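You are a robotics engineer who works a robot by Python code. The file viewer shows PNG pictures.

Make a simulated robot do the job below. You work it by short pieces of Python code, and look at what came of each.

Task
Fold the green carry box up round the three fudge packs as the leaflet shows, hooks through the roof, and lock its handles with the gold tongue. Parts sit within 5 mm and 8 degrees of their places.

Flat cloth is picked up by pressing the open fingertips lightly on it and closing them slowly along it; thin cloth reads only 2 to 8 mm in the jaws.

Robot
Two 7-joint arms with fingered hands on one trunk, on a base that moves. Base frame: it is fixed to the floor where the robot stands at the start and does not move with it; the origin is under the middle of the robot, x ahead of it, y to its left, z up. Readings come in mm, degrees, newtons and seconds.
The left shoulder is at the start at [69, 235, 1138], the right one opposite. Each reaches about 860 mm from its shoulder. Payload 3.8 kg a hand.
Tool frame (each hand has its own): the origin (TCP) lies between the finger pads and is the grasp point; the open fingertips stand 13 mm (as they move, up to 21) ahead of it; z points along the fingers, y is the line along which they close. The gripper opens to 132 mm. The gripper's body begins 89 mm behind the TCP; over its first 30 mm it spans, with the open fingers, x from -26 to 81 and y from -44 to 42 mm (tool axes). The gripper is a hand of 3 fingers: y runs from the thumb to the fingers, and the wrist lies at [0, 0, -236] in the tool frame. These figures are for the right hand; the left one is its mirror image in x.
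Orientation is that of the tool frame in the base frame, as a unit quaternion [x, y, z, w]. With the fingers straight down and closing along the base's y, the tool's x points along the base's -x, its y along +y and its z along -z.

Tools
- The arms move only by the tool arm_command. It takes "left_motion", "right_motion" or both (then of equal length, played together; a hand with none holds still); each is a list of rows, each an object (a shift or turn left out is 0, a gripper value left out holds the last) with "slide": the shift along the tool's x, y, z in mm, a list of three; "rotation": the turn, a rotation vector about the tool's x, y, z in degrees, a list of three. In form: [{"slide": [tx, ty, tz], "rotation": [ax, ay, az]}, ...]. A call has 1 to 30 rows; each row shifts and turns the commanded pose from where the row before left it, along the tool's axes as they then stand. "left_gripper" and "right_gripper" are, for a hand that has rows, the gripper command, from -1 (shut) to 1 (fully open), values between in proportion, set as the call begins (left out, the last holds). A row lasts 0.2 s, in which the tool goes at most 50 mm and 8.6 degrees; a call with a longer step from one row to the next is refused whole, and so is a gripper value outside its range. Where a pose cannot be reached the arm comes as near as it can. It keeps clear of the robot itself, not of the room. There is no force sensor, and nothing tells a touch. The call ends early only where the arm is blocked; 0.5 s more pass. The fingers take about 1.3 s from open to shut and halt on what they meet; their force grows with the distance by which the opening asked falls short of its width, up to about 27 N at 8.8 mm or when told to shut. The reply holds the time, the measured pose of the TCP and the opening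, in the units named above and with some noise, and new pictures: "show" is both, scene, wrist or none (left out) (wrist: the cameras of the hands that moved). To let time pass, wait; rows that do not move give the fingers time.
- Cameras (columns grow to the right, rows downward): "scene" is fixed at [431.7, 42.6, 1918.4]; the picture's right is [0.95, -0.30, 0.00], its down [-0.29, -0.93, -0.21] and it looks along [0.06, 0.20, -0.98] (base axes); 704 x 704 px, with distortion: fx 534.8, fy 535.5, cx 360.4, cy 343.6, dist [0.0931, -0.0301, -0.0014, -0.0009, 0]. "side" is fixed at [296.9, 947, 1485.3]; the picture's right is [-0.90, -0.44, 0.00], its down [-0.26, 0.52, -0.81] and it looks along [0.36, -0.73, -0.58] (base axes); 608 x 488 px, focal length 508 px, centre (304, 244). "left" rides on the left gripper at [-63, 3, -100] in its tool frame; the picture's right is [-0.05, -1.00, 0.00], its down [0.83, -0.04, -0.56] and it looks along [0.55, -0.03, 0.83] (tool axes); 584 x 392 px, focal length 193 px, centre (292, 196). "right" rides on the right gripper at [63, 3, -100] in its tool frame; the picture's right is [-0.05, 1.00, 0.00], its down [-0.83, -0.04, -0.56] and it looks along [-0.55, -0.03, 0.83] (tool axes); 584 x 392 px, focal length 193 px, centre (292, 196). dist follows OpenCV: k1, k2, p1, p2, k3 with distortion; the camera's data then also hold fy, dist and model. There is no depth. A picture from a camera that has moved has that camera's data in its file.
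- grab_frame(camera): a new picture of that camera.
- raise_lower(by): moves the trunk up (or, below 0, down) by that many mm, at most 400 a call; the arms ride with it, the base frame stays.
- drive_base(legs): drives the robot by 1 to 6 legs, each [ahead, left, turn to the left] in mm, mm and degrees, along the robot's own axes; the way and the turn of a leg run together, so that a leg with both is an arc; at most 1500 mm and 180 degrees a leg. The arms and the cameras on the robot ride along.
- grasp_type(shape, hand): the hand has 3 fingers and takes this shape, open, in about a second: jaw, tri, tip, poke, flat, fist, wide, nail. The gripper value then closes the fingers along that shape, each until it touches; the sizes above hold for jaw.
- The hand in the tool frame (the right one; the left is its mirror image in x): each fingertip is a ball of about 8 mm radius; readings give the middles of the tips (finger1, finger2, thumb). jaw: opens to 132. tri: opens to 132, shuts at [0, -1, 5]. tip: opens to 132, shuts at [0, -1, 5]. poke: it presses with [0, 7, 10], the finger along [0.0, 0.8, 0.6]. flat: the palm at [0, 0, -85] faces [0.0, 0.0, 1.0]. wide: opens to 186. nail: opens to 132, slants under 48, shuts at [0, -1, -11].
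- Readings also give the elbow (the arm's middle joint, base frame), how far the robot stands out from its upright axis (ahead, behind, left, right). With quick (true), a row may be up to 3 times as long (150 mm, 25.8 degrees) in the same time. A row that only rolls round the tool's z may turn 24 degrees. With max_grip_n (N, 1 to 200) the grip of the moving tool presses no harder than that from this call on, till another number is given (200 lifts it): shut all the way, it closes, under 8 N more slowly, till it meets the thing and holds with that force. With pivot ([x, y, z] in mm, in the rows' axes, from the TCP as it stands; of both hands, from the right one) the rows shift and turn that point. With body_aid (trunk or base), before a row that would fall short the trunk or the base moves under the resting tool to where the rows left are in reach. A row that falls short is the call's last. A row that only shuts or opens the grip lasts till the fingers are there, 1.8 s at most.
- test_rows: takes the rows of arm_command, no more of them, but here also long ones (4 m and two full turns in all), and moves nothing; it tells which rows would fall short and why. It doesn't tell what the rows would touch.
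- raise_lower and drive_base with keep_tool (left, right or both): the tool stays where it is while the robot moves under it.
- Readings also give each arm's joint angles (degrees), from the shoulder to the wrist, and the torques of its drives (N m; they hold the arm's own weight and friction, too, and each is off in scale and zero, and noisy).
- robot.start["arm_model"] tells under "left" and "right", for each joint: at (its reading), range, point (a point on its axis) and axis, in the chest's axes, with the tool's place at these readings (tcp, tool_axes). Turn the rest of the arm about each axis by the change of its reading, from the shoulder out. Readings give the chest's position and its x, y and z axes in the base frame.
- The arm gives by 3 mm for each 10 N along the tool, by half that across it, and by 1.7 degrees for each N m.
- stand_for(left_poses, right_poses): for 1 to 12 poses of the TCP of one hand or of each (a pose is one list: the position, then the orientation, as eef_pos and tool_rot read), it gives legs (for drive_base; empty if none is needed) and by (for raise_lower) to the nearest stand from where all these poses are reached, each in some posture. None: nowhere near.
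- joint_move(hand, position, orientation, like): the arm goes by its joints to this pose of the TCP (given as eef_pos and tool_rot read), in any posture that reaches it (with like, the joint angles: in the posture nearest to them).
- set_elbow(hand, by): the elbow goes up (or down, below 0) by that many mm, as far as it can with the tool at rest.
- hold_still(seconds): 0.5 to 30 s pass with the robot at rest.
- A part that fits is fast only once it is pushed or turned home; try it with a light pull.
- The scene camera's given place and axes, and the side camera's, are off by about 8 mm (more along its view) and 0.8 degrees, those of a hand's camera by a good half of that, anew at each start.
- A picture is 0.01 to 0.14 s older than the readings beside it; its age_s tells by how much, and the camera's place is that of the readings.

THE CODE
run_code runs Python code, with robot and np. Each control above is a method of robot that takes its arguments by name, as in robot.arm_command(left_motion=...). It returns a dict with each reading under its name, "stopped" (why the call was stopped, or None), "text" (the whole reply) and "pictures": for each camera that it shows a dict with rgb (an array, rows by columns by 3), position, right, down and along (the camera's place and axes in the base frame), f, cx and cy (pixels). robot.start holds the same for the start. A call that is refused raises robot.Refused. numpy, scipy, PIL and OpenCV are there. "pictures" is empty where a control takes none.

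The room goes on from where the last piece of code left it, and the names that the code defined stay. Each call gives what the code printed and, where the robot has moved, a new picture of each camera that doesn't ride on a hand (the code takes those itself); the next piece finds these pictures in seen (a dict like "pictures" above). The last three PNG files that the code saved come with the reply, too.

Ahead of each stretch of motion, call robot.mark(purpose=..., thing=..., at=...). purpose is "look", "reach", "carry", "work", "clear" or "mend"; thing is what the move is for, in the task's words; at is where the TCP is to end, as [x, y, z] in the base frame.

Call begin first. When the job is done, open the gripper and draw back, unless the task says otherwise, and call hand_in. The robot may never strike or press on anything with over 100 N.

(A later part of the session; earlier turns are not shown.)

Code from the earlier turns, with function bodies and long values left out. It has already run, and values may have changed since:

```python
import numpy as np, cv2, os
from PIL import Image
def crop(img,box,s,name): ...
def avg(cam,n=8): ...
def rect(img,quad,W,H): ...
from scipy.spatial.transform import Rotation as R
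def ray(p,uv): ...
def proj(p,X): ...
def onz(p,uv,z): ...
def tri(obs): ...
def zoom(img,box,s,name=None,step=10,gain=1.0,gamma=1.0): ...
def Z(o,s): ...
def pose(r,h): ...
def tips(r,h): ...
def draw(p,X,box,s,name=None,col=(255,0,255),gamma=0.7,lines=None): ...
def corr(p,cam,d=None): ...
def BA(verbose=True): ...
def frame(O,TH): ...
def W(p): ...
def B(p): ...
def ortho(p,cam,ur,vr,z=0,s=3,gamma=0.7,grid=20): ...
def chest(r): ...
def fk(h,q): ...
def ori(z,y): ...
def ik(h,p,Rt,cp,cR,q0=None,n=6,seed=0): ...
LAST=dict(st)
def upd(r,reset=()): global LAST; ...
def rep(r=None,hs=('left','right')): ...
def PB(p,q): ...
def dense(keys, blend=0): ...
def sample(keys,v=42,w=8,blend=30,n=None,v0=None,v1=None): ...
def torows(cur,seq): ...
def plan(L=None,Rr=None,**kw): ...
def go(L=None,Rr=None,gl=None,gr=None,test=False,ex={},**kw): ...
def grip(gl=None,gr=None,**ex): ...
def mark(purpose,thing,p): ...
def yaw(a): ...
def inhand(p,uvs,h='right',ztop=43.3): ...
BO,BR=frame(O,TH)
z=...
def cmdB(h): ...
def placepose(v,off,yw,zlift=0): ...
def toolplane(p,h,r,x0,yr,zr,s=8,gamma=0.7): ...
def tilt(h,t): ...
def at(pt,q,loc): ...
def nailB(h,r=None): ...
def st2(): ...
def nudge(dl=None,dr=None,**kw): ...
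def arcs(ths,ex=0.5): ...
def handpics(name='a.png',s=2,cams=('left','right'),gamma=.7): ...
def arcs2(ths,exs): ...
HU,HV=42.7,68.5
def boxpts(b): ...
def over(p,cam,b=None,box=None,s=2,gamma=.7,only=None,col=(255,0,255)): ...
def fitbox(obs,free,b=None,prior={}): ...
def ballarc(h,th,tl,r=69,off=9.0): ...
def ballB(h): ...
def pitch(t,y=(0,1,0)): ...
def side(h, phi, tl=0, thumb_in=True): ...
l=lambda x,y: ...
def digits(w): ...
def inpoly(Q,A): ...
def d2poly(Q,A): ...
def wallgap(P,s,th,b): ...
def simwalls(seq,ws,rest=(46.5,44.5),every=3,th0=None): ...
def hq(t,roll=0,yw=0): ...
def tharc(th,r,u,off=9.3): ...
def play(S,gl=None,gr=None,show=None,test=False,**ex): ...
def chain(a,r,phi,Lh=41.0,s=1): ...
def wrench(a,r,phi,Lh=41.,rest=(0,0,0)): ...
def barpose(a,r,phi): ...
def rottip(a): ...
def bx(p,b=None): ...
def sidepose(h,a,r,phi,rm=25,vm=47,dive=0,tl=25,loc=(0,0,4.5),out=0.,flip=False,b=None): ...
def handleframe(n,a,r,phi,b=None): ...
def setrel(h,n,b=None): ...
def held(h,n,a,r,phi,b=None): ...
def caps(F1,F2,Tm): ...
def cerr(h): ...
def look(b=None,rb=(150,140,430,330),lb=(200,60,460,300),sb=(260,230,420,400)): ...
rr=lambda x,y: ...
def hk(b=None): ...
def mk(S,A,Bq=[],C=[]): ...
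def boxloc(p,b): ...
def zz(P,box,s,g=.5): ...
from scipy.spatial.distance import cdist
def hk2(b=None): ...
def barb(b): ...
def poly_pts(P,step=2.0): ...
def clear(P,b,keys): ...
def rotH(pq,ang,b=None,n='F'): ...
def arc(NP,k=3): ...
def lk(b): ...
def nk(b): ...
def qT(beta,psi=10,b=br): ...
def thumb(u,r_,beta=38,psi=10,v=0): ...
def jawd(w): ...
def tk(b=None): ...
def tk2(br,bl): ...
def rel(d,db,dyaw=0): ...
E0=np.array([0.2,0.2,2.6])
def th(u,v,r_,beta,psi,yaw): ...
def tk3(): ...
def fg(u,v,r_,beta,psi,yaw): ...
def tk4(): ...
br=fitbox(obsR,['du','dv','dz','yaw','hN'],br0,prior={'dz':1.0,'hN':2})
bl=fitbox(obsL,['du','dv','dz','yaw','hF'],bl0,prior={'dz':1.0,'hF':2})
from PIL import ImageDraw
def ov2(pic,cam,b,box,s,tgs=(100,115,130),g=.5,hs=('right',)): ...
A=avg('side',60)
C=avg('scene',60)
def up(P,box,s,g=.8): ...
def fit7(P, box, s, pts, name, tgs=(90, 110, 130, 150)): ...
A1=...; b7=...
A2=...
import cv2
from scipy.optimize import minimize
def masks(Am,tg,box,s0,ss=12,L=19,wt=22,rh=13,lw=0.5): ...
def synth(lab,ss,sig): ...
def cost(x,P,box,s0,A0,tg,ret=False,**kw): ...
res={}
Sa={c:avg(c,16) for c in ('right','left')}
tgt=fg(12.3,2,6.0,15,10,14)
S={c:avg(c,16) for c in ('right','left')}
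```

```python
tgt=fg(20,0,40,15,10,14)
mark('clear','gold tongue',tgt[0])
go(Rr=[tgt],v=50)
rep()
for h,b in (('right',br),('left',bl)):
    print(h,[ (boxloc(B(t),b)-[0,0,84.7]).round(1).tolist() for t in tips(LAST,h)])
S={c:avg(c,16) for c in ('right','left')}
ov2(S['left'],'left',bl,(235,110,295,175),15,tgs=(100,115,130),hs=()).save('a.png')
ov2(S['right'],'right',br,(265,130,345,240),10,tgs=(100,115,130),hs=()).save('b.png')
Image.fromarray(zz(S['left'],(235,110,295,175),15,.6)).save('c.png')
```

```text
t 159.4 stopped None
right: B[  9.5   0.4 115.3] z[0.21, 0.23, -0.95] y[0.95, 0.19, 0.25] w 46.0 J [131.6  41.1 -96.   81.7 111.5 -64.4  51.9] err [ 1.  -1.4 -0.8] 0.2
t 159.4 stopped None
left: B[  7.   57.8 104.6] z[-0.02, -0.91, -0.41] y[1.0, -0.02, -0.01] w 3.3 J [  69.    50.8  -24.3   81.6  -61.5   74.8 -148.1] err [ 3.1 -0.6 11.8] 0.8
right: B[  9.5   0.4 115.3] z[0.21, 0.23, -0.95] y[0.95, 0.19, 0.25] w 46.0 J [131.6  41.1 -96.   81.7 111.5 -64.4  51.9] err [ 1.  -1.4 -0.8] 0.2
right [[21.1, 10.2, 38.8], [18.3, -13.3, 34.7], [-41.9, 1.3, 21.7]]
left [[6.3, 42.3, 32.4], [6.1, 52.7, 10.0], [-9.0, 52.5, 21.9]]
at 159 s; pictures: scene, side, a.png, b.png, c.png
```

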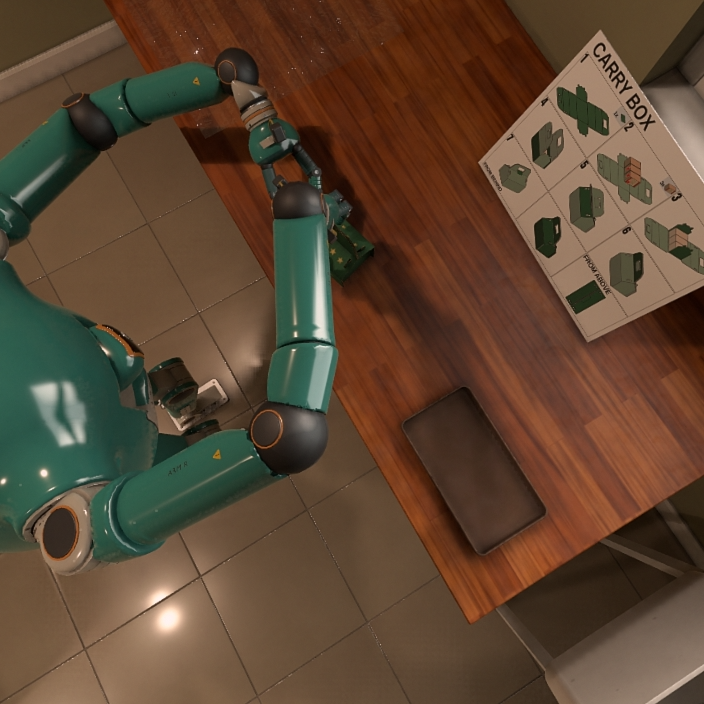

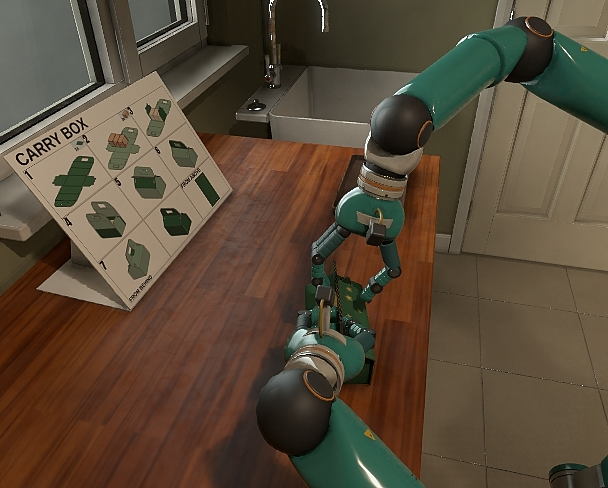

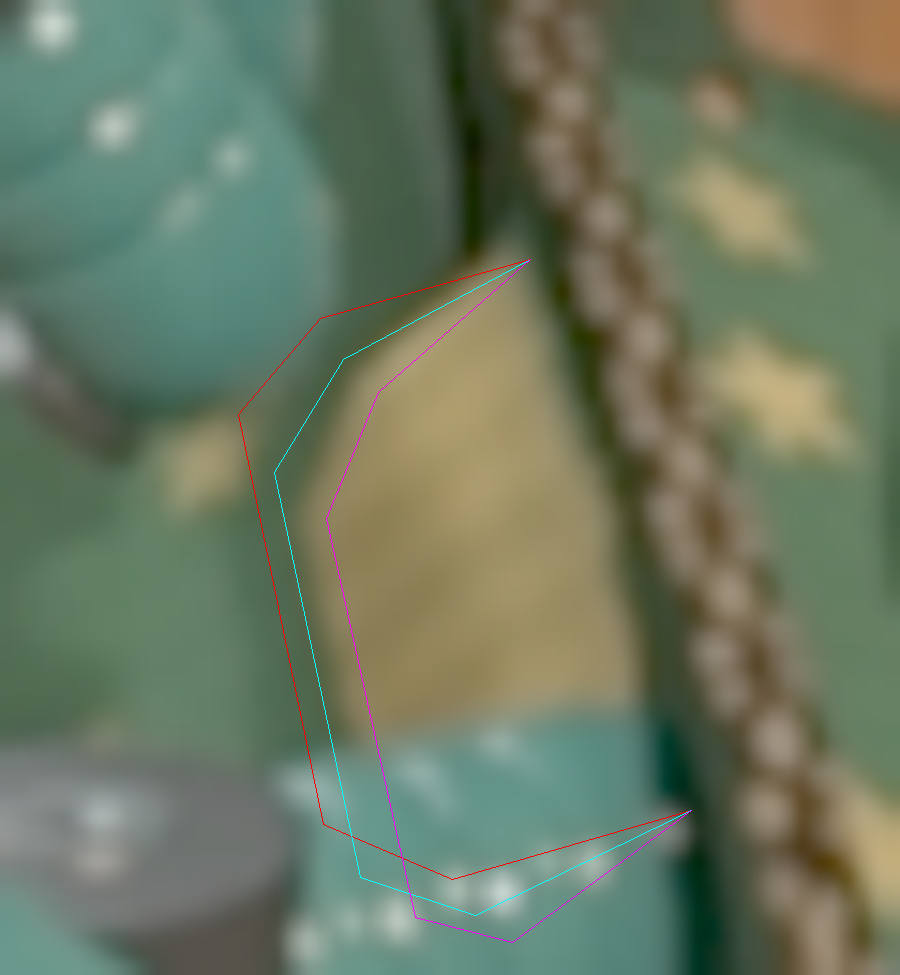

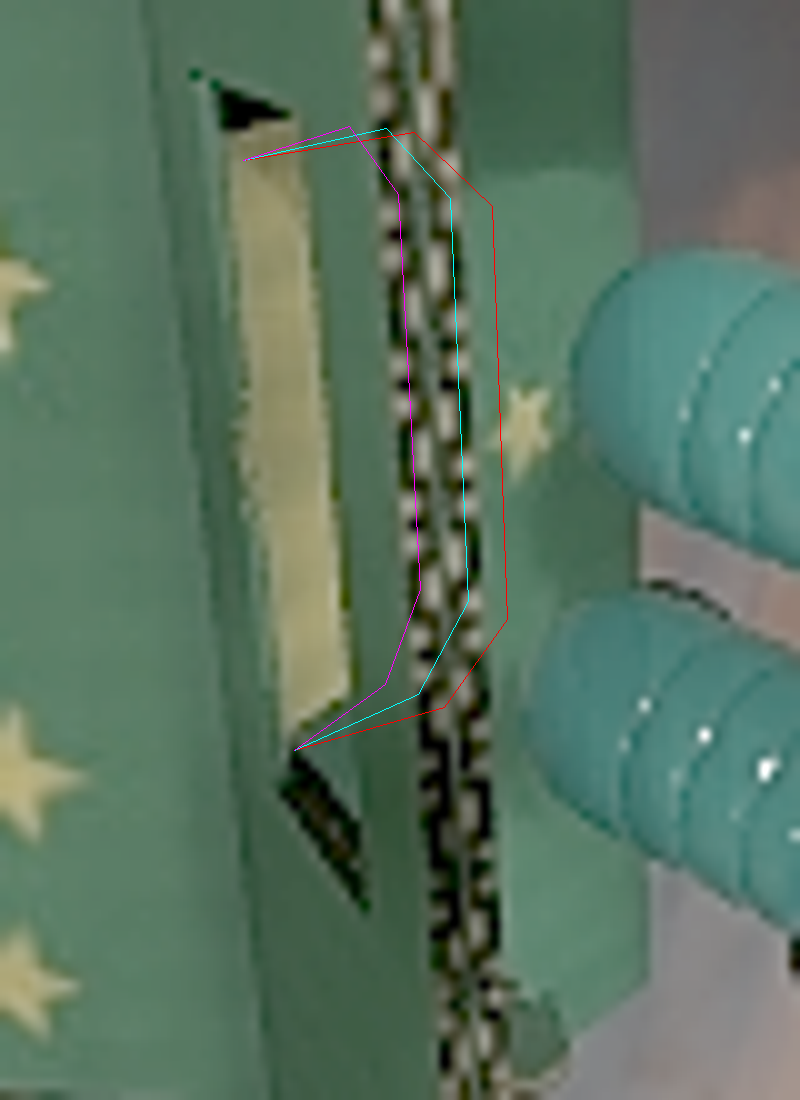

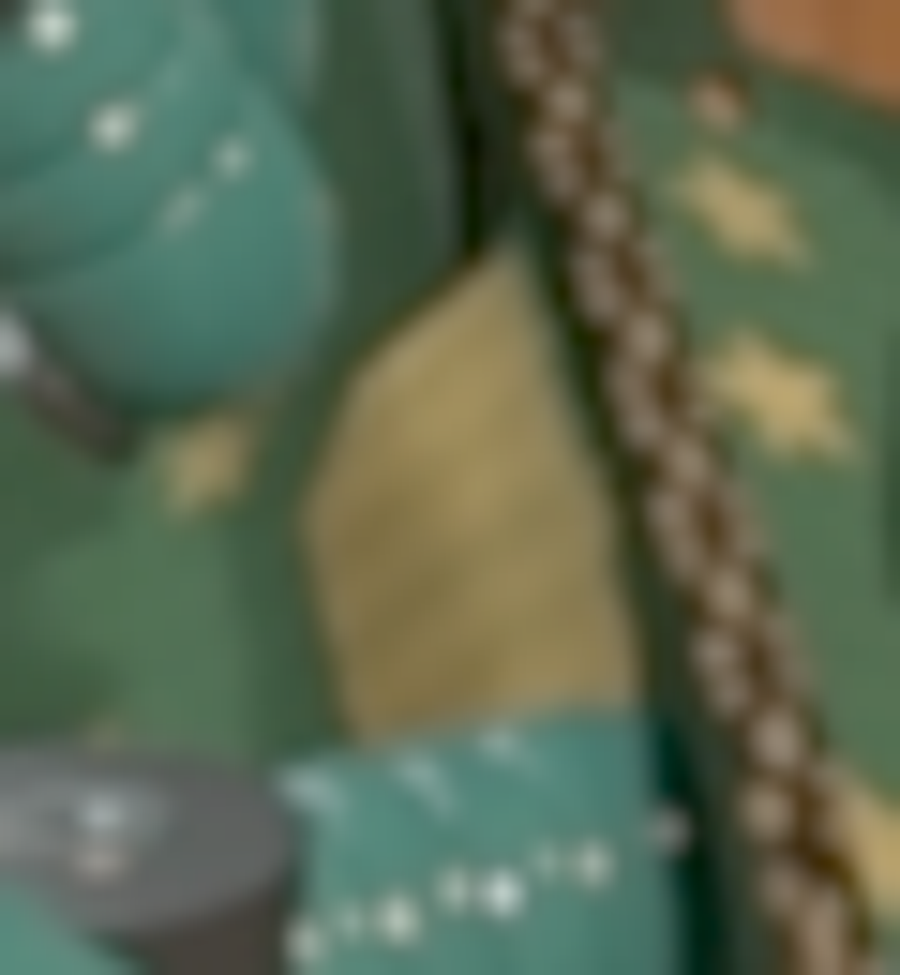

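```python
def avgf(cam,n):
    acc=0
    for i in range(n):
        p=robot.grab_frame(camera=cam)['pictures'][cam]; acc=acc+p['rgb'].astype(np.float64)
    p=dict(p); p['rgb']=acc/n; return p
A=avgf('side',100); C=avgf('scene',100)
def upc(P,box,s,lo,hi,ch=None,m=Image.BICUBIC):
    x0,y0,x1,y1=box; im=P['rgb'][y0:y1,x0:x1].astype(float)
    im=im@[.3,.59,.11]
    im=np.clip((im-lo)/(hi-lo),0,1)*255
    return Image.fromarray(im.astype(np.uint8)).resize(((x1-x0)*s,(y1-y0)*s),m)
print(C['rgb'][297,585],A['rgb'][190,208])
upc(C,(562,274,610,322),20,15,55).save('a.png')
upc(A,(188,166,228,214),20,25,75).save('b.png')
Image.fromarray(np.hstack([np.array(upc(C,(526,212,566,262),14,10,80)),np.array(upc(A,(155,200,195,250),14,15,100))])).save('c.png')
for k in ['S0','S1','S2','S3','S4','S5','S6','S7','S8','S9','Pr','Pl','P0','pg','cg','cs','cr','cd','Sc']:
    v=globals()[k]
    if 'rgb' in v: print(k,v['rgb'].shape,np.round(v['position']))
    else: print(k,{c:np.round(p['position']).tolist() for c,p in v.items() if isinstance(p,dict) and c in('left','right')})
```

```text
[40.8 42.8 27. ] [34.8 45.3 26.6]
S0 {'left': [464.0, 313.0, 1234.0], 'right': [232.0, -70.0, 1234.0]}
S1 {'left': [429.0, 709.0, 1234.0], 'right': [290.0, 286.0, 1235.0]}
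S2 (392, 584, 3) [ 427.  307. 1085.]
S3 {'left': [504.0, 597.0, 1045.0], 'right': [453.0, 276.0, 1046.0]}
S4 {'left': [510.0, 565.0, 1056.0], 'right': [444.0, 304.0, 1059.0]}
S5 {'left': [513.0, 556.0, 1055.0], 'right': [444.0, 314.0, 1060.0]}
S6 {'left': [508.0, 586.0, 1052.0], 'right': [450.0, 286.0, 1056.0]}
S7 {'left': [687.0, 420.0, 1026.0], 'right': [328.0, 400.0, 1063.0]}
S8 {'left': [508.0, 377.0, 1111.0], 'right': [343.0, 404.0, 1008.0]}
S9 {'left': [490.0, 559.0, 1130.0], 'right': [344.0, 404.0, 1008.0]}
Pr (392, 584, 3) [ 238.  384. 1009.]
Pl (392, 584, 3) [ 491.  558. 1126.]
P0 (704, 704, 3) [ 432.   43. 1918.]
pg (392, 584, 3) [ 482.  451. 1032.]
cg (392, 584, 3) [ 469.  532. 1032.]
cs (704, 704, 3) [ 437.   43. 1922.]
cr (392, 584, 3) [ 589.   97. 1097.]
cd (488, 608, 3) [ 294.  950. 1490.]
Sc (704, 704, 3) [ 432.   43. 1918.]
at 159 s; pictures: a.png, b.png, c.png
```

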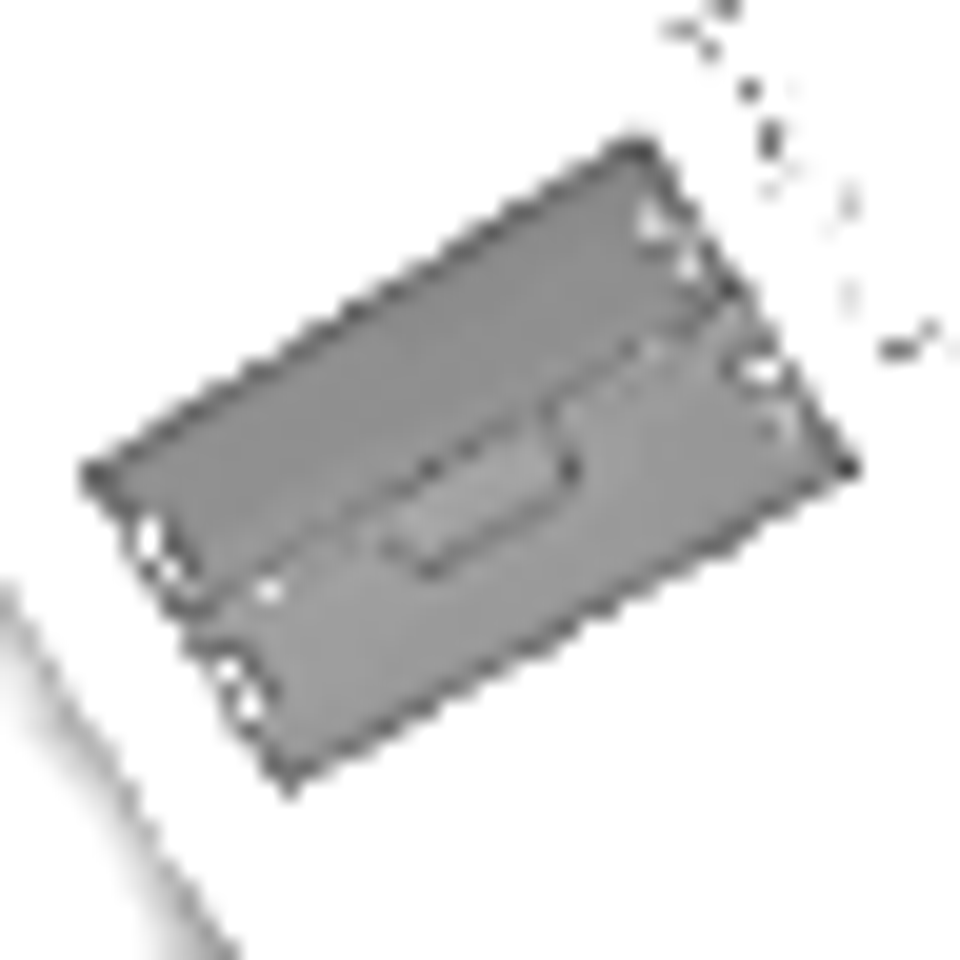

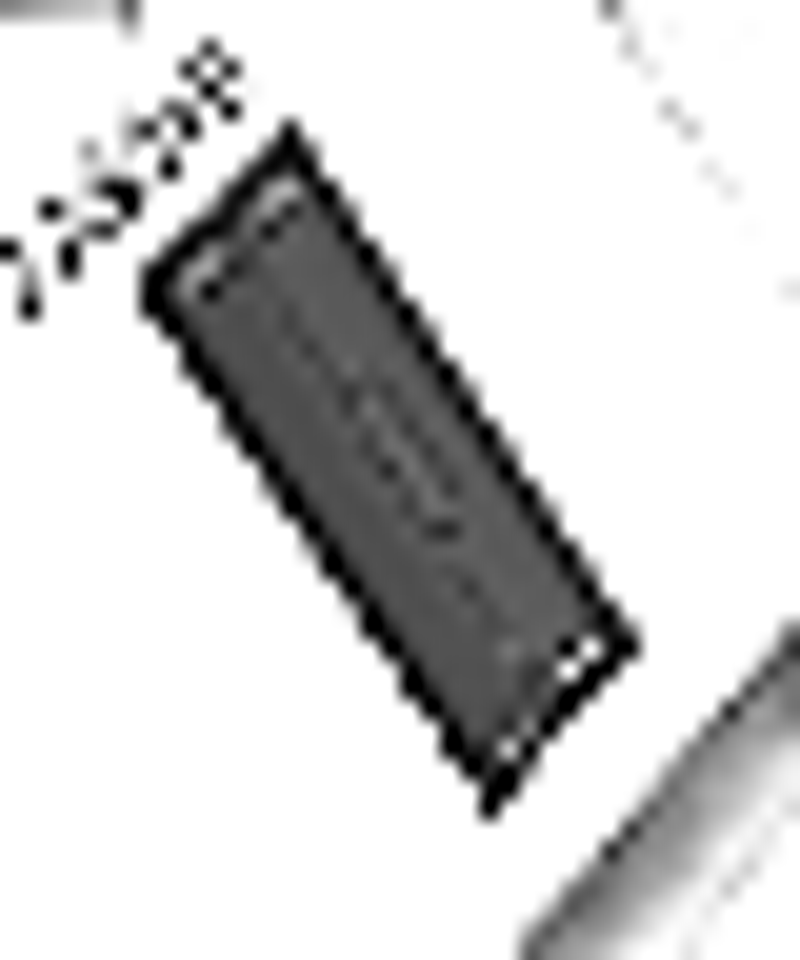

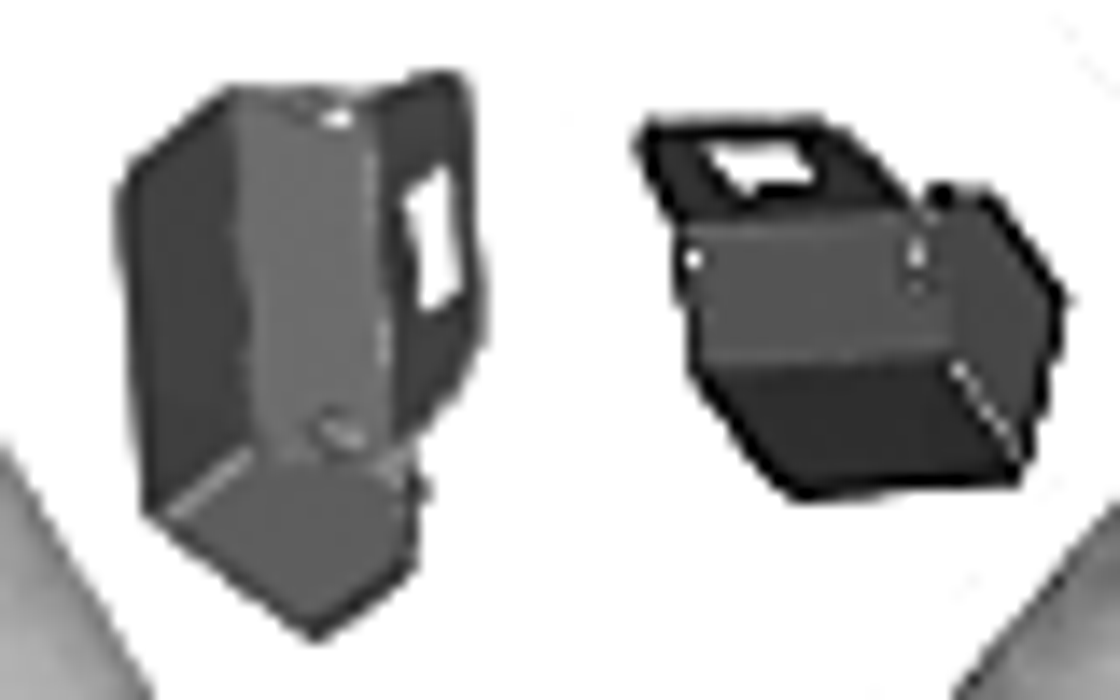

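```python
from scipy.ndimage import map_coordinates
import matplotlib
def lum(P): return P['rgb']@[.3,.59,.11]
def rectprof(P,cor,name):
    # cor: near-left,near-right,far-right,far-left  -> (u,v)
    src=np.float32([[-43.5,78],[-43.5,-78],[43.5,-78],[43.5,78]])
    H=cv2.getPerspectiveTransform(src,np.float32(cor))
    Lm=lum(P); Hi=np.linalg.inv(H)
    ys,xs=np.mgrid[0:Lm.shape[0],0:Lm.shape[1]]
    x0,y0=np.min(cor,0).astype(int)-6; x1,y1=np.max(cor,0).astype(int)+6
    pts=np.stack([xs[y0:y1,x0:x1].ravel(),ys[y0:y1,x0:x1].ravel()],-1).astype(np.float32)
    uv=cv2.perspectiveTransform(pts[None],Hi)[0]; val=Lm[y0:y1,x0:x1].ravel()
    return uv,val,H
z=lambda o,s,p:(o[0]+p[0]/s-.5,o[1]+p[1]/s-.5)
corC=[z((562,274),20,p) for p in [(78,468),(645,130),(866,470),(290,800)]]
corA=[z((188,166),20,p) for p in [(130,290),(485,825),(645,645),(292,118)]]
try:
    import matplotlib; matplotlib.use('Agg'); import matplotlib.pyplot as plt
    fig,ax=plt.subplots(2,2,figsize=(14,10))
    for i,(P,cor) in enumerate(((C,corC),(A,corA))):
        uv,val,H=rectprof(P,cor,'')
        m=np.abs(uv[:,1])<14; m2=(np.abs(uv[:,1])>30)&(np.abs(uv[:,1])<55)
        for j in (0,1):
            ax[i,j].plot(uv[m,0],val[m],'r.'); ax[i,j].plot(uv[m2,0],val[m2],'b.',ms=3); ax[i,j].grid()
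        ax[i,0].set_xlim(-60,60); ax[i,1].set_xlim(-45,45); ax[i,1].set_ylim(25,52)
    plt.savefig('a.png',dpi=80)
except Exception as e: print(e)
```

```text
Traceback (most recent call last):
  File "code146", line 2, in <module>
    import matplotlib
ModuleNotFoundError: No module named 'matplotlib'
at 159 s; pictures: none, as the robot has not moved
```

```python
def lum(P): return P['rgb']@[.3,.59,.11]
def rectprof(P,cor):
    src=np.float32([[-43.5,78],[-43.5,-78],[43.5,-78],[43.5,78]])
    H=cv2.getPerspectiveTransform(src,np.float32(cor))
    Lm=lum(P); Hi=np.linalg.inv(H)
    ys,xs=np.mgrid[0:Lm.shape[0],0:Lm.shape[1]]
    x0,y0=np.min(cor,0).astype(int)-6; x1,y1=np.max(cor,0).astype(int)+6
    pts=np.stack([xs[y0:y1,x0:x1].ravel(),ys[y0:y1,x0:x1].ravel()],-1).astype(np.float32)
    uv=cv2.perspectiveTransform(pts[None],Hi)[0]; val=Lm[y0:y1,x0:x1].ravel()
    return uv,val,H
z_=lambda o,s,p:(o[0]+p[0]/s-.5,o[1]+p[1]/s-.5)
corC=[z_((562,274),20,p) for p in [(78,468),(645,130),(866,470),(290,800)]]
corA=[z_((188,166),20,p) for p in [(130,290),(485,825),(645,645),(292,118)]]
def plot(sets,xl,yl,size=(1100,480),dx=5,dy=5):
    im=Image.new('RGB',size,'white'); d=ImageDraw.Draw(im)
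    fx=lambda x:(x-xl[0])/(xl[1]-xl[0])*size[0]; fy=lambda y:size[1]-(y-yl[0])/(yl[1]-yl[0])*size[1]
    for x in np.arange(xl[0],xl[1],dx): d.line([fx(x),0,fx(x),size[1]],fill=(210,210,210)); d.text((fx(x)+2,2),str(int(x)),fill=0)
    for y in np.arange(yl[0],yl[1],dy): d.line([0,fy(y),size[0],fy(y)],fill=(210,210,210)); d.text((2,fy(y)-12),str(int(y)),fill=0)
    for X,Y,c in sets:
        for x,y in zip(X,Y): d.ellipse([fx(x)-2,fy(y)-2,fx(x)+2,fy(y)+2],fill=c)
    return np.array(im)
o1=[];o2=[]
for P,cor in ((C,corC),(A,corA)):
    uv,val,H=rectprof(P,cor)
    m=np.abs(uv[:,1])<14; m2=(np.abs(uv[:,1])>30)&(np.abs(uv[:,1])<55)
    ss=[(uv[m2,0],val[m2],'blue'),(uv[m,0],val[m],'red')]
    o1.append(plot(ss,(-55,55),(25,50),dy=2.5)); o2.append(plot(ss,(-55,55),(0,200),dy=20))
Image.fromarray(np.vstack(o1)).save('a.png'); Image.fromarray(np.vstack(o2)).save('b.png')
```

```text
at 159 s; pictures: a.png, b.png
```

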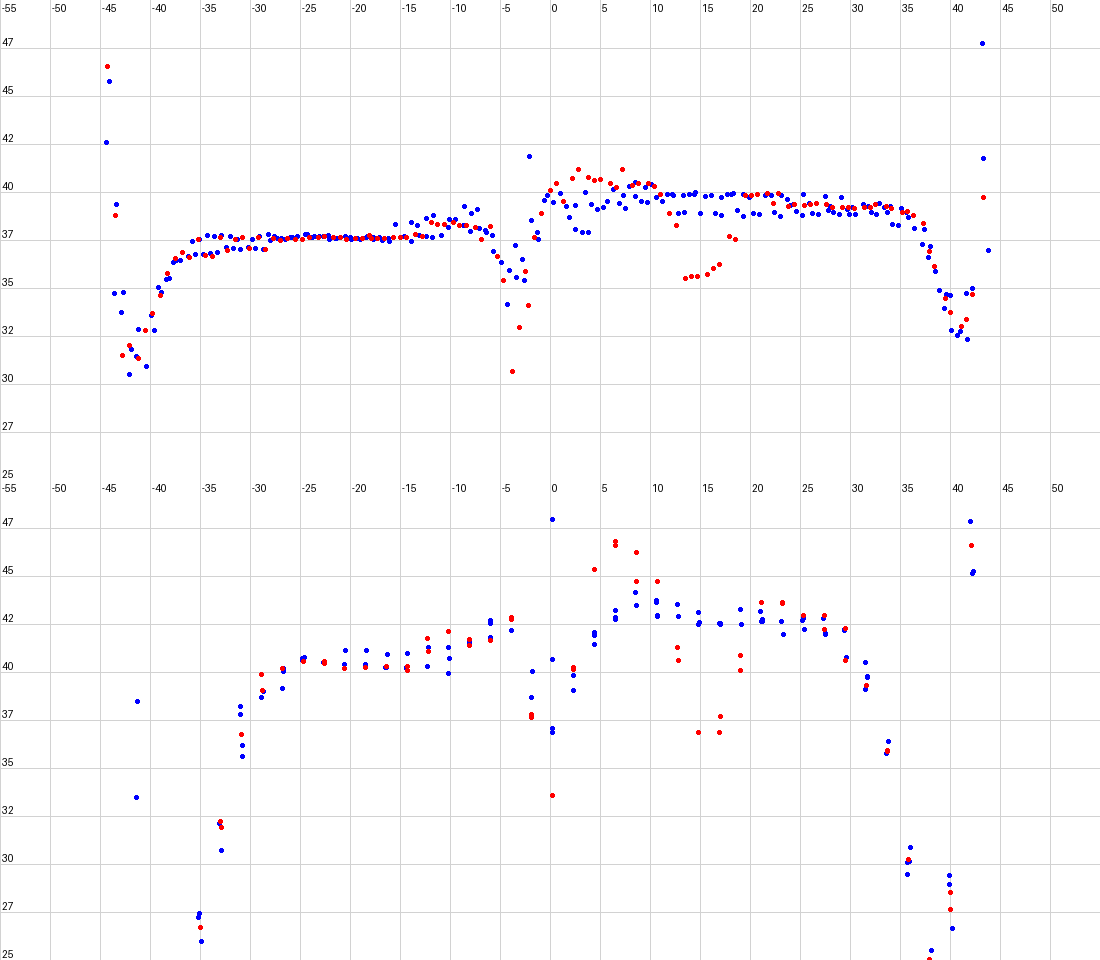

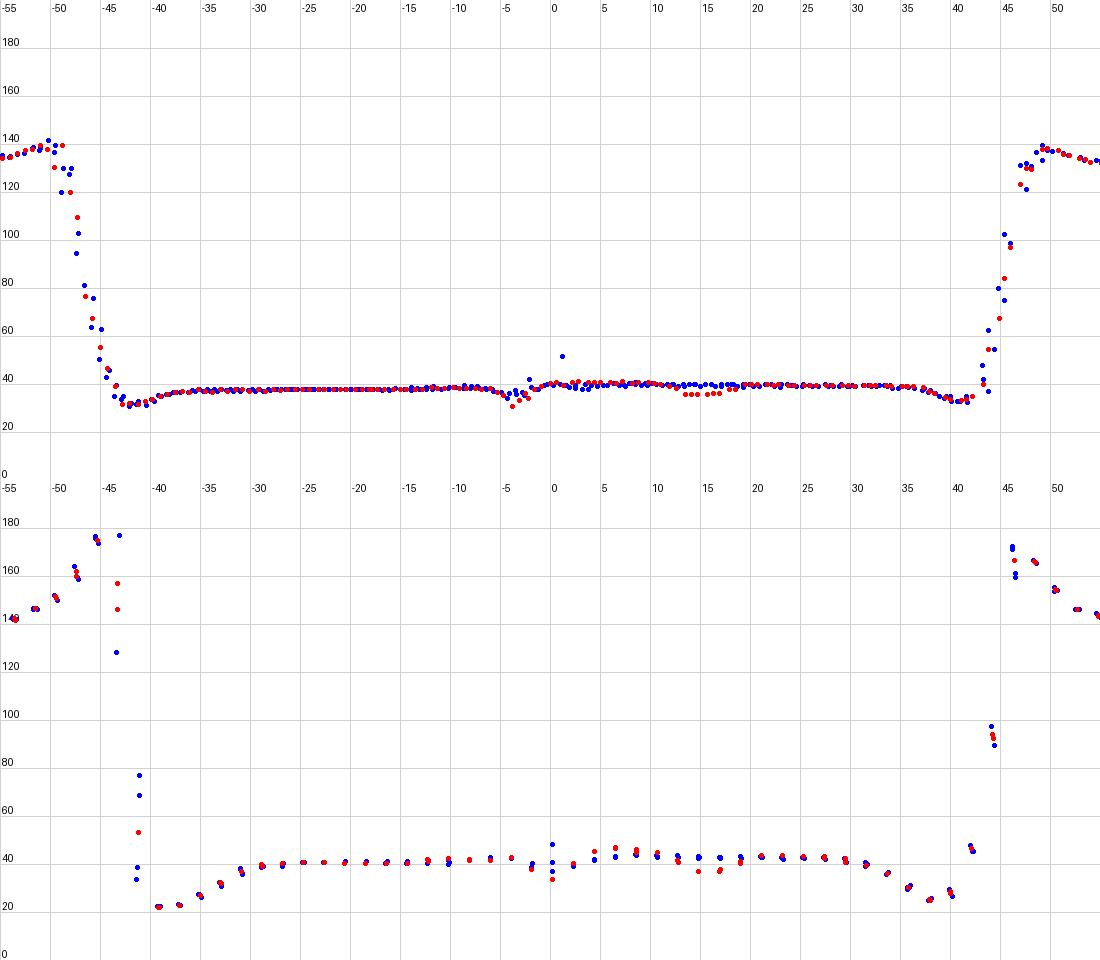

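```python
b7=dict(br,du=0,dv=0,dz=0,yaw=0,wN=90,wF=90,rN=60,rF=60,hN=-60,hF=-60)
def panels(tg,L=19,rh=13,rt=35,t=1.7,hw=26):
    o=boxpts(b7); zr=o['rN'][1][2]; Ps=[]
    def add(P,idn,hole=None):
        P=np.array(P,float); n=np.cross(P[1]-P[0],P[2]-P[1]); n/=np.linalg.norm(n)
        for k in (-.5,0,.5): Ps.append((P+k*t*n,idn,None if hole is None else np.array(hole)+k*t*n))
    add(o['wN'],1); add(o['wF'],2); add(o['rN'],3); add(o['rF'],4)
    for s,idn,r0 in ((-1,5,rh),(1,6,8)):
        add([(s*t/2,v,zr+r) for r,v in [(0,78),(35,66),(47,52),(47,-52),(35,-66),(0,-78)]],idn,[(s*t/2,v,zr+r) for r,v in [(r0,hw),(rt,hw),(rt,-hw),(r0,-hw)]])
    for k,idn in (('eL',7),('eR',8)):
        P=o[k]; n=np.array([0,1,0])
        for kk in (-.5,0,.5): Ps.append((P+kk*t*n,idn,None))
    a=np.radians(tg); dd=np.array([np.sin(a),0,np.cos(a)]); p0=np.array([-t/2,0,zr+rh])
    add([p0+r*dd+[0,v,0] for r,v in [(0,22),(L-6,22),(L,16),(L,-16),(L-6,-22),(0,-22)]],9)
    return Ps
SS=10
def rend(Am,Ps,shape,sgn):
    H,Wd=shape[0]*SS,shape[1]*SS
    nv=np.cross(Am[:3,0],Am[:3,1]); nv/=np.linalg.norm(nv); nv*=np.sign(nv[2])
    lab=np.zeros((H,Wd),np.uint8); zb=np.full((H,Wd),-1e9,np.float32)
    for P,idn,hole in Ps:
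        q=(np.c_[P,np.ones(len(P))]@Am)*SS-.5; dep=P@nv
        co=np.linalg.lstsq(np.c_[q,np.ones(len(q))],dep,rcond=None)[0]
        x0,y0=np.maximum(q.min(0).astype(int)-1,0); x1,y1=np.minimum(q.max(0).astype(int)+2,[Wd,H])
        m=np.zeros((y1-y0,x1-x0),np.uint8)
        cv2.fillPoly(m,[np.round((q-[x0,y0])*16).astype(np.int32)],1,shift=4)
        if hole is not None:
            qh=(np.c_[hole,np.ones(4)]@Am)*SS-.5; cv2.fillPoly(m,[np.round((qh-[x0,y0])*16).astype(np.int32)],0,shift=4)
        d=(co[0]*np.arange(x0,x1)[None]+co[1]*np.arange(y0,y1)[:,None]+co[2]).astype(np.float32)
        w=(m>0)&(d>zb[y0:y1,x0:x1]); zb[y0:y1,x0:x1][w]=d[w]; lab[y0:y1,x0:x1][w]=idn
    k=np.ones((3,3),np.uint8); mx=cv2.dilate(lab,k); mn=cv2.erode(lab,k)
    comps=[(lab==i) for i in range(10)]+[(mx!=mn)&(mn==0),(mx!=mn)&(mn>0)]
    return comps,nv
def comp_img(comps,shape,sig,shp,sig2):
    out=[]
    for m in comps:
        m=cv2.GaussianBlur(m.astype(np.float32),(0,0),sig*SS).reshape(shape[0],SS,shape[1],SS).mean((1,3))
        m=m+shp*(m-cv2.GaussianBlur(m,(0,0),sig2)); out.append(m)
    return np.stack(out,-1)
def resid(x,D,ret=False,**kw):
    Am=D['A'].copy(); Am[:3]+=x[:6].reshape(3,2)*0.003; Am[3]+=x[6:8]*.2
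    comps,nv=rend(Am,panels(115+x[8]*4,**kw),D['im'].shape,1)
    Mm=comp_img(comps,D['im'].shape,max(.05,.3+x[9]*.08),.6+x[10]*.2,1.0+x[11]*.15)
    X=Mm[D['m']]; Y=D['im'][D['m']]; co=np.linalg.lstsq(X,Y,rcond=None)[0]
    if ret: return Mm@co,nv,co
    return (X@co-Y)*D['w'][D['m']]
def mkD(P,box,s,pts,far):
    o=boxpts(b7); a,bb=('F','N') if far else ('N','F'); su=1 if far else -1
    M={'f1':[su*HU,72,0],'f2':[su*HU,-72,0],'n1':[-su*HU,72,0],'ne1':o['r'+bb][0],'fe1':o['r'+a][0],'fe2':o['r'+a][3],'r1':o['r'+a][1],'r2':o['r'+a][2],'h1':o['h'+a][2],'h2':o['h'+a][3]}
    X=np.array([list(M[k])+[1] for k in pts]); Y=np.array([pts[k] for k in pts],float)/s
    Am=np.linalg.lstsq(X,Y,rcond=None)[0]; print(np.abs(X@Am-Y).max().round(2))
    im=lum(P)[box[1]:box[3],box[0]:box[2]]
    comps,nv=rend(Am,panels(115),im.shape,1); m1=comp_img(comps,im.shape,.3,0,1)
    m=cv2.dilate((m1[...,0]<.9).astype(np.uint8),np.ones((4,4)))>0
    return dict(A=Am,im=im,m=m,w=np.ones(im.shape))
DD={'7C':mkD(C,(492,152,540,200),20,{'f1':(205,665),'f2':(530,822),'n1':(138,365),'ne1':(258,240),'fe1':(322,522),'fe2':(682,700),'r1':(350,330),'r2':(712,497),'h1':(520,235),'h2':(775,355)},True),
'7A':mkD(A,(112,230,164,290),18,{'f1':(622,815),'f2':(685,430),'n1':(395,890),'ne1':(287,750),'fe1':(495,682),'fe2':(565,275),'r1':(335,640),'r2':(412,225),'h1':(243,440),'h2':(297,172)},True),
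'8C':mkD(C,(526,212,566,262),14,{'f1':(145,515),'f2':(115,190),'n1':(315,645),'ne1':(415,572),'fe1':(255,452),'fe2':(232,85),'r1':(392,450),'r2':(372,95),'h1':(485,320),'h2':(468,80)},False),
'8A':mkD(A,(155,200,195,250),14,{'f1':(460,490),'f2':(225,500),'n1':(510,300),'ne1':(430,185),'fe1':(390,360),'fe2':(128,372),'r1':(355,212),'r2':(112,228),'h1':(262,113),'h2':(85,118)},False)}
import time
FT={}
for k,D in DD.items():
    t0=time.time(); x=np.zeros(12)
    for it in range(7):
        r0=resid(x,D); h=1.0 if it<3 else .6
        J=np.stack([(resid(x+h*e,D)-resid(x-h*e,D))/(2*h) for e in np.eye(12)],1)
        w=1/np.sqrt(1+(r0/6)**2)
        x=x-np.linalg.solve((J*w[:,None]).T@J+np.eye(12)*3,(J*w[:,None]).T@r0)
    FT[k]=x; sy,nv,co=resid(x,D,True)
    print(k,'tg',round(115+4*x[8],1),'rms',resid(x,D).std().round(2),'el',np.degrees(np.arcsin(nv[2])).round(1),'az',np.degrees(np.arctan2(nv[1],nv[0])).round(1),x.round(1),co.round(0),round(time.time()-t0))
    D['sy']=sy
def show(k):
    D=DD[k]; im=np.hstack([D['sy'],D['im'],np.where(D['m'],80+3*(D['im']-D['sy']),80)])
    return np.array(Image.fromarray(np.clip(im*1.6,0,255).astype(np.uint8)).resize((1200,int(1200*im.shape[0]/im.shape[1])),Image.NEAREST))
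Image.fromarray(np.vstack([show('7C'),show('7A')])).save('a.png'); Image.fromarray(np.vstack([show('8C'),show('8A')])).save('b.png')
```

```text
0.55
0.77
0.89
0.99
7C tg 116.5 rms 5.15 el 28.5 az 49.3 [-0.7 -3.5  0.4  0.4  0.7 -1.7 -1.7  1.8  0.4  0.7 -1.2  0.4] [135.  75.  76.  66.  81.  34.  77.  72.  63.  45. -50. -16.] 14
7A tg 114.9 rms 7.78 el 28.2 az 51.5 [-2.5 -1.3 -0.2 -1.1 -0.8 -1.7  1.2  3.1 -0.  -0.4  2.4 -1. ] [143.  87.  82.  73.  87.  41.  84.  77.  74.  47. -57. -20.] 11
8C tg 118.4 rms 6.61 el 28.4 az 131.6 [-2.4 -1.   0.5  1.3  2.4  1.5 -2.  -0.9  0.8  1.1 -1.7  1.6] [132.  29.  22.  40.  37.  29.  36.  36.  30.  17. -37.  27.] 8
8A tg 116.2 rms 8.7 el 28.8 az 132.7 [ 0.5  5.6  0.2 -0.7 -1.2 -1.6  1.6  2.8  0.3 -0.5  3.  -1.5] [139.  31.  29.  43.  37.  34.  92.  39.  27.  30. -47.  19.] 7
at 159 s; pictures: a.png, b.png
```

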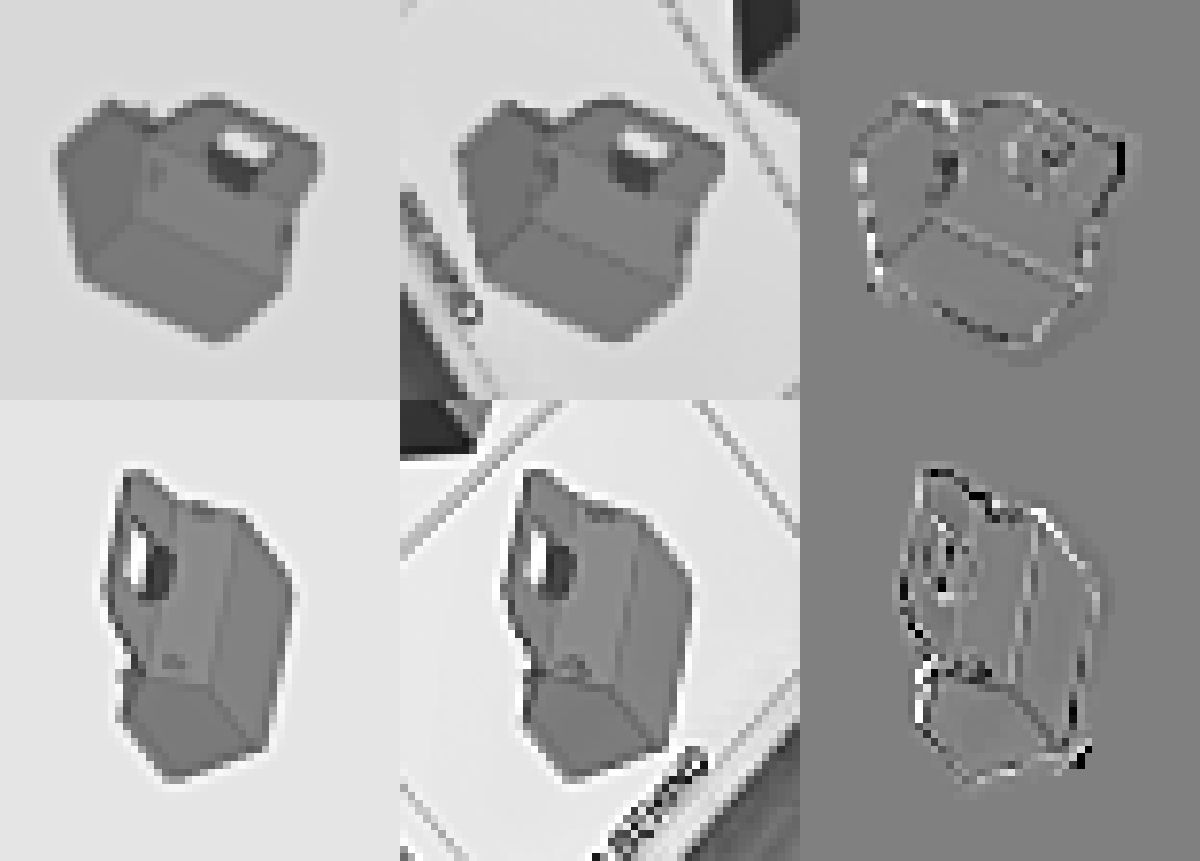

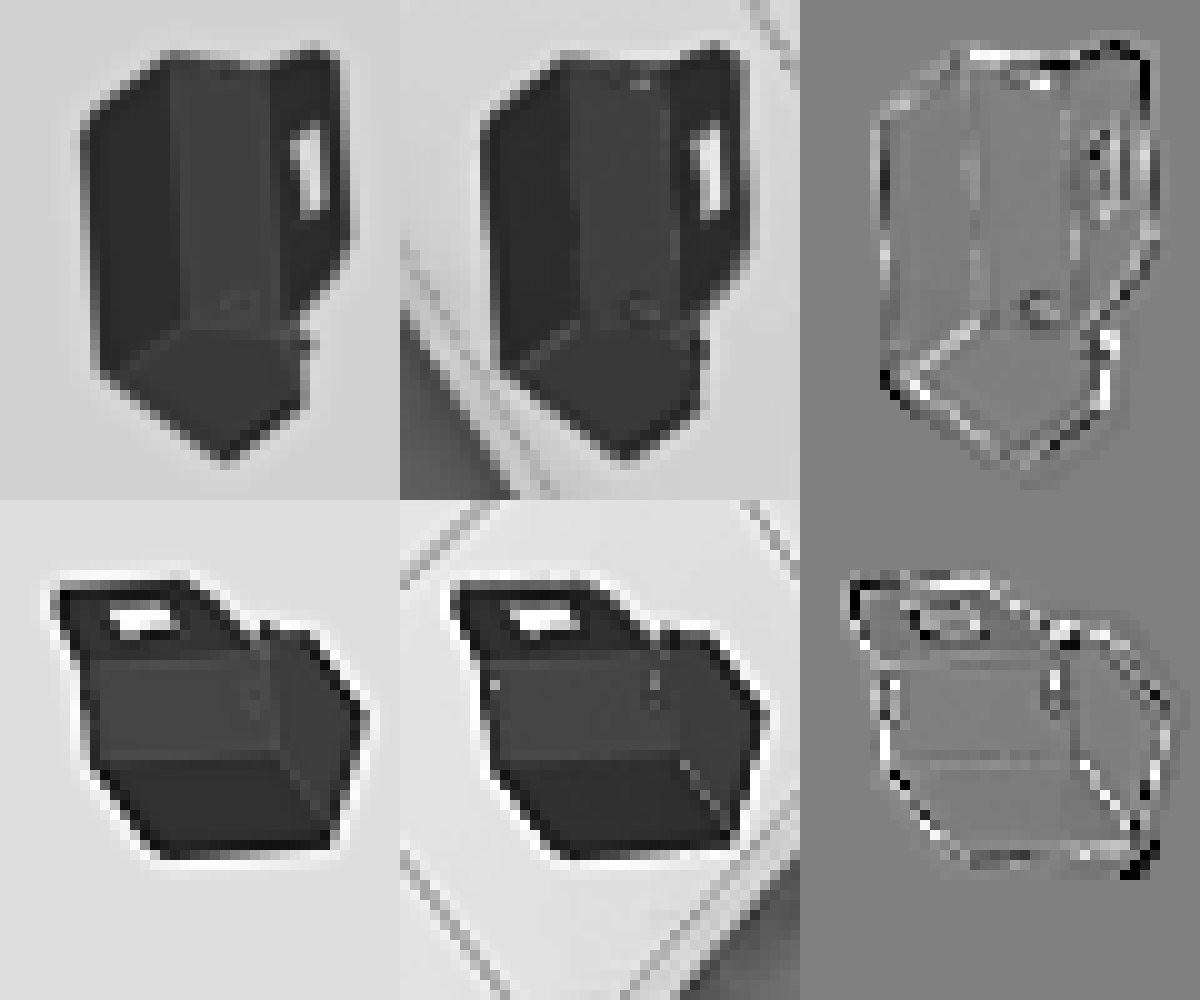

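```python
p_,q_=pose(LAST,'right')
TT=[q_.inv().apply(np.array(t)-p_) for t in tips(LAST,'right')]
print(np.round(TT,1))
F2=TT[1]
def f2(al,no,v=-9,beta=15,psi=10,yaw=2):
    u=1.7+.871*al+.491*no; r_=.5-.491*al+.871*no
    be=np.radians(beta); qq=R.from_euler('z',yaw,degrees=True)*R.from_euler('x',psi,degrees=True)*ori([np.sin(be),0,-np.cos(be)],[np.cos(be),0,np.sin(be)])
    return at(bx([u,v,84.7+r_],br),qq,F2)
def rc(P,b):
    x=boxloc(P,b)-[1.7,0,85.2]; return np.array([.871*x[0]-.491*x[2],x[1],.491*x[0]+.871*x[2]]).round(1)
p,q=f2(18.3,5.8)
print(p,[ (rc(p+q.apply(t),br).tolist(),(boxloc(p+q.apply(t),br)-[0,0,84.7]).round(1).tolist()) for t in TT])
# handle top edge in right tool frame
for v in (-52,-25,0,25,52): print(v,q.inv().apply(bx([1,v,84.7+47],br)-p).round(0))
pp,qq=fg(12.3,2,6+3.9,15,10,14); pp=pp+E0
print('earlier');
for v in (-52,-25,0,25,52): print(v,qq.inv().apply(bx([1,v,84.7+47],br)-pp).round(0))
pl,ql=pose(LAST,'left'); pl=B(pl); ql=BR.inv()*ql
for nm,(a,b) in (('new',(p,q)),('old',(pp,qq))):
    print(nm,'cam dist',np.linalg.norm(a+b.apply([63,3,-100])-(pl+ql.apply([-63,3,-100]))).round(0),'rcam in left frame',ql.inv().apply(a+b.apply([81,3,-95])-pl).round(0))
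go(Rr=[f2(16,25),f2(22,12),f2(19,6)],test=True)
```

```text
[[ 12.1  32.    5.5]
 [-11.8  29.2   4.7]
 [  0.7 -32.9   4.1]]
[12.2 11.6 77.1] [([22.9, 13.5, 13.1], [28.1, 13.5, 0.7]), ([18.3, -9.0, 5.8], [20.5, -9.0, -3.4]), ([-23.9, 17.9, -33.0], [-35.3, 17.9, -16.5])]
-52 [-48.  34. -54.]
-25 [-22.  28. -51.]
0 [  2.  22. -48.]
25 [ 26.  16. -45.]
52 [ 52.   9. -42.]
earlier
-52 [-47.  32. -42.]
-25 [-20.  31. -37.]
0 [  5.  30. -33.]
25 [ 29.  29. -29.]
52 [ 56.  28. -24.]
new cam dist 74.0 rcam in left frame [-64. -20. -47.]
old cam dist 94.0 rcam in left frame [-81. -44. -36.]
2 rows; every row is in reach
right fingertips at the last pose, as now bent (base frame): [[518.0, 467.0, 988.0], [522.0, 443.0, 984.0], [460.0, 442.0, 971.0]]
at 159 s; pictures: scene, side
```

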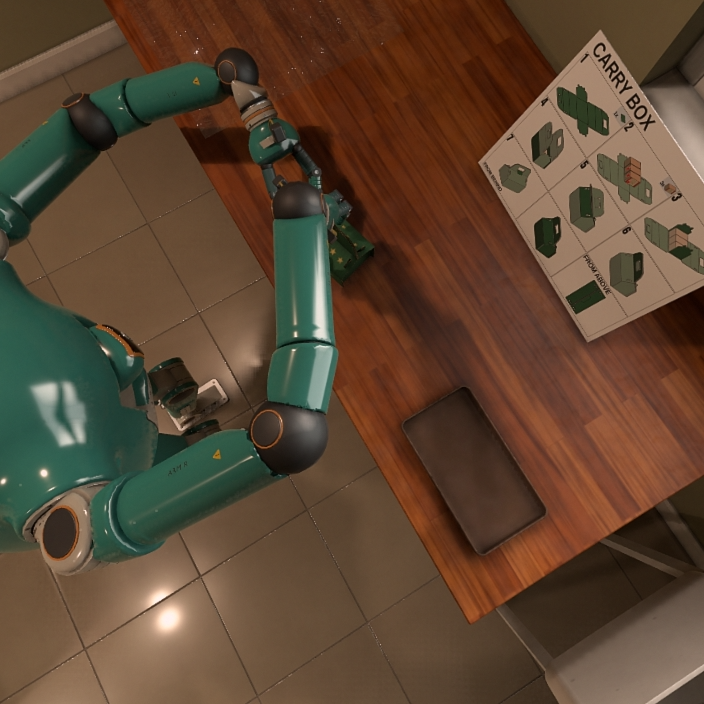

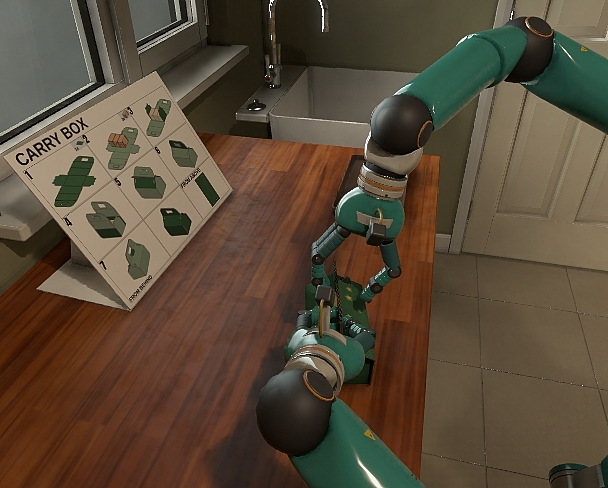

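```python
for beta,yaw in ((0,6),(3,6),(0,8)):
    p,q=f2(18.3,5.8,beta=beta,yaw=yaw)
    X=[boxloc(p+q.apply(t),br)-[0,0,84.7] for t in TT]
    f1=rc(p+q.apply(TT[0]),br)
    print(beta,yaw,p.round(1),'f1',f1,'d_tip',np.hypot(f1[0]-10.4,f1[2]+2.2-7.25).round(1),'thumb',X[2].round(1),'above near roof',((-X[2][0]-1.7)*.491+(X[2][2]-.5)*.871).round(1),
      'rcam in left',ql.inv().apply(p+q.apply([81,3,-95])-pl).round(0), 'cam',(boxloc(p+q.apply([63,3,-100]),br)-[0,0,84.7]).round(0))
    # link clearance to the left hand
    def links(pp,qq,w,mir):
        t=w/46.; F=np.array([(28,-95),(43,-43),(24,-14),(8.5,5)])*(1-t)+np.array([(28,-95),(53,-48),(44,-15),(31,5)])*t
        out=[]
        for x,s in ((12,1),(-12,1),(0,-1)):
            for a,b in zip(F[:-1],F[1:]):
                for k in np.linspace(0,1,8): y,z=a+(b-a)*k; out.append(pp+qq.apply([x,s*y,z]))
        return np.array(out)
    print(' link dist',cdist(links(p,q,46,0),links(pl,ql,0,1)).min().round(1))
print('old',cdist(links(pp,qq,46,0),links(pl,ql,0,1)).min().round(1))
go(Rr=[f2(16,25,beta=5,yaw=9),f2(23,13,beta=0,yaw=6),f2(20,6,beta=0,yaw=6)],test=True)
```

```text
0 6 [11.8  8.2 84.7] f1 [21.8 14.1 11.7] d_tip 13.2 thumb [-39.4  11.5  -0.7] above near roof 17.5 rcam in left [-74.   0. -49.] cam [  2.  50. 113.]
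 link dist 43.8
3 6 [11.6  8.5 83.2] f1 [21.8 14.  11.8] d_tip 13.2 thumb [-39.3  12.   -3.9] above near roof 14.6 rcam in left [-73.  -5. -48.] cam [ -3.  51. 111.]
 link dist 43.8
0 8 [11.6  7.2 84.7] f1 [21.1 14.3 11.3] d_tip 12.4 thumb [-40.1   9.4  -0.7] above near roof 17.8 rcam in left [-75.  -2. -47.] cam [ -0.  49. 113.]
 link dist 43.4
old 34.3
3 rows; every row is in reach
right fingertips at the last pose, as now bent (base frame): [[517.0, 467.0, 987.0], [523.0, 444.0, 983.0], [461.0, 434.0, 986.0]]
at 159 s; pictures: scene, side
```

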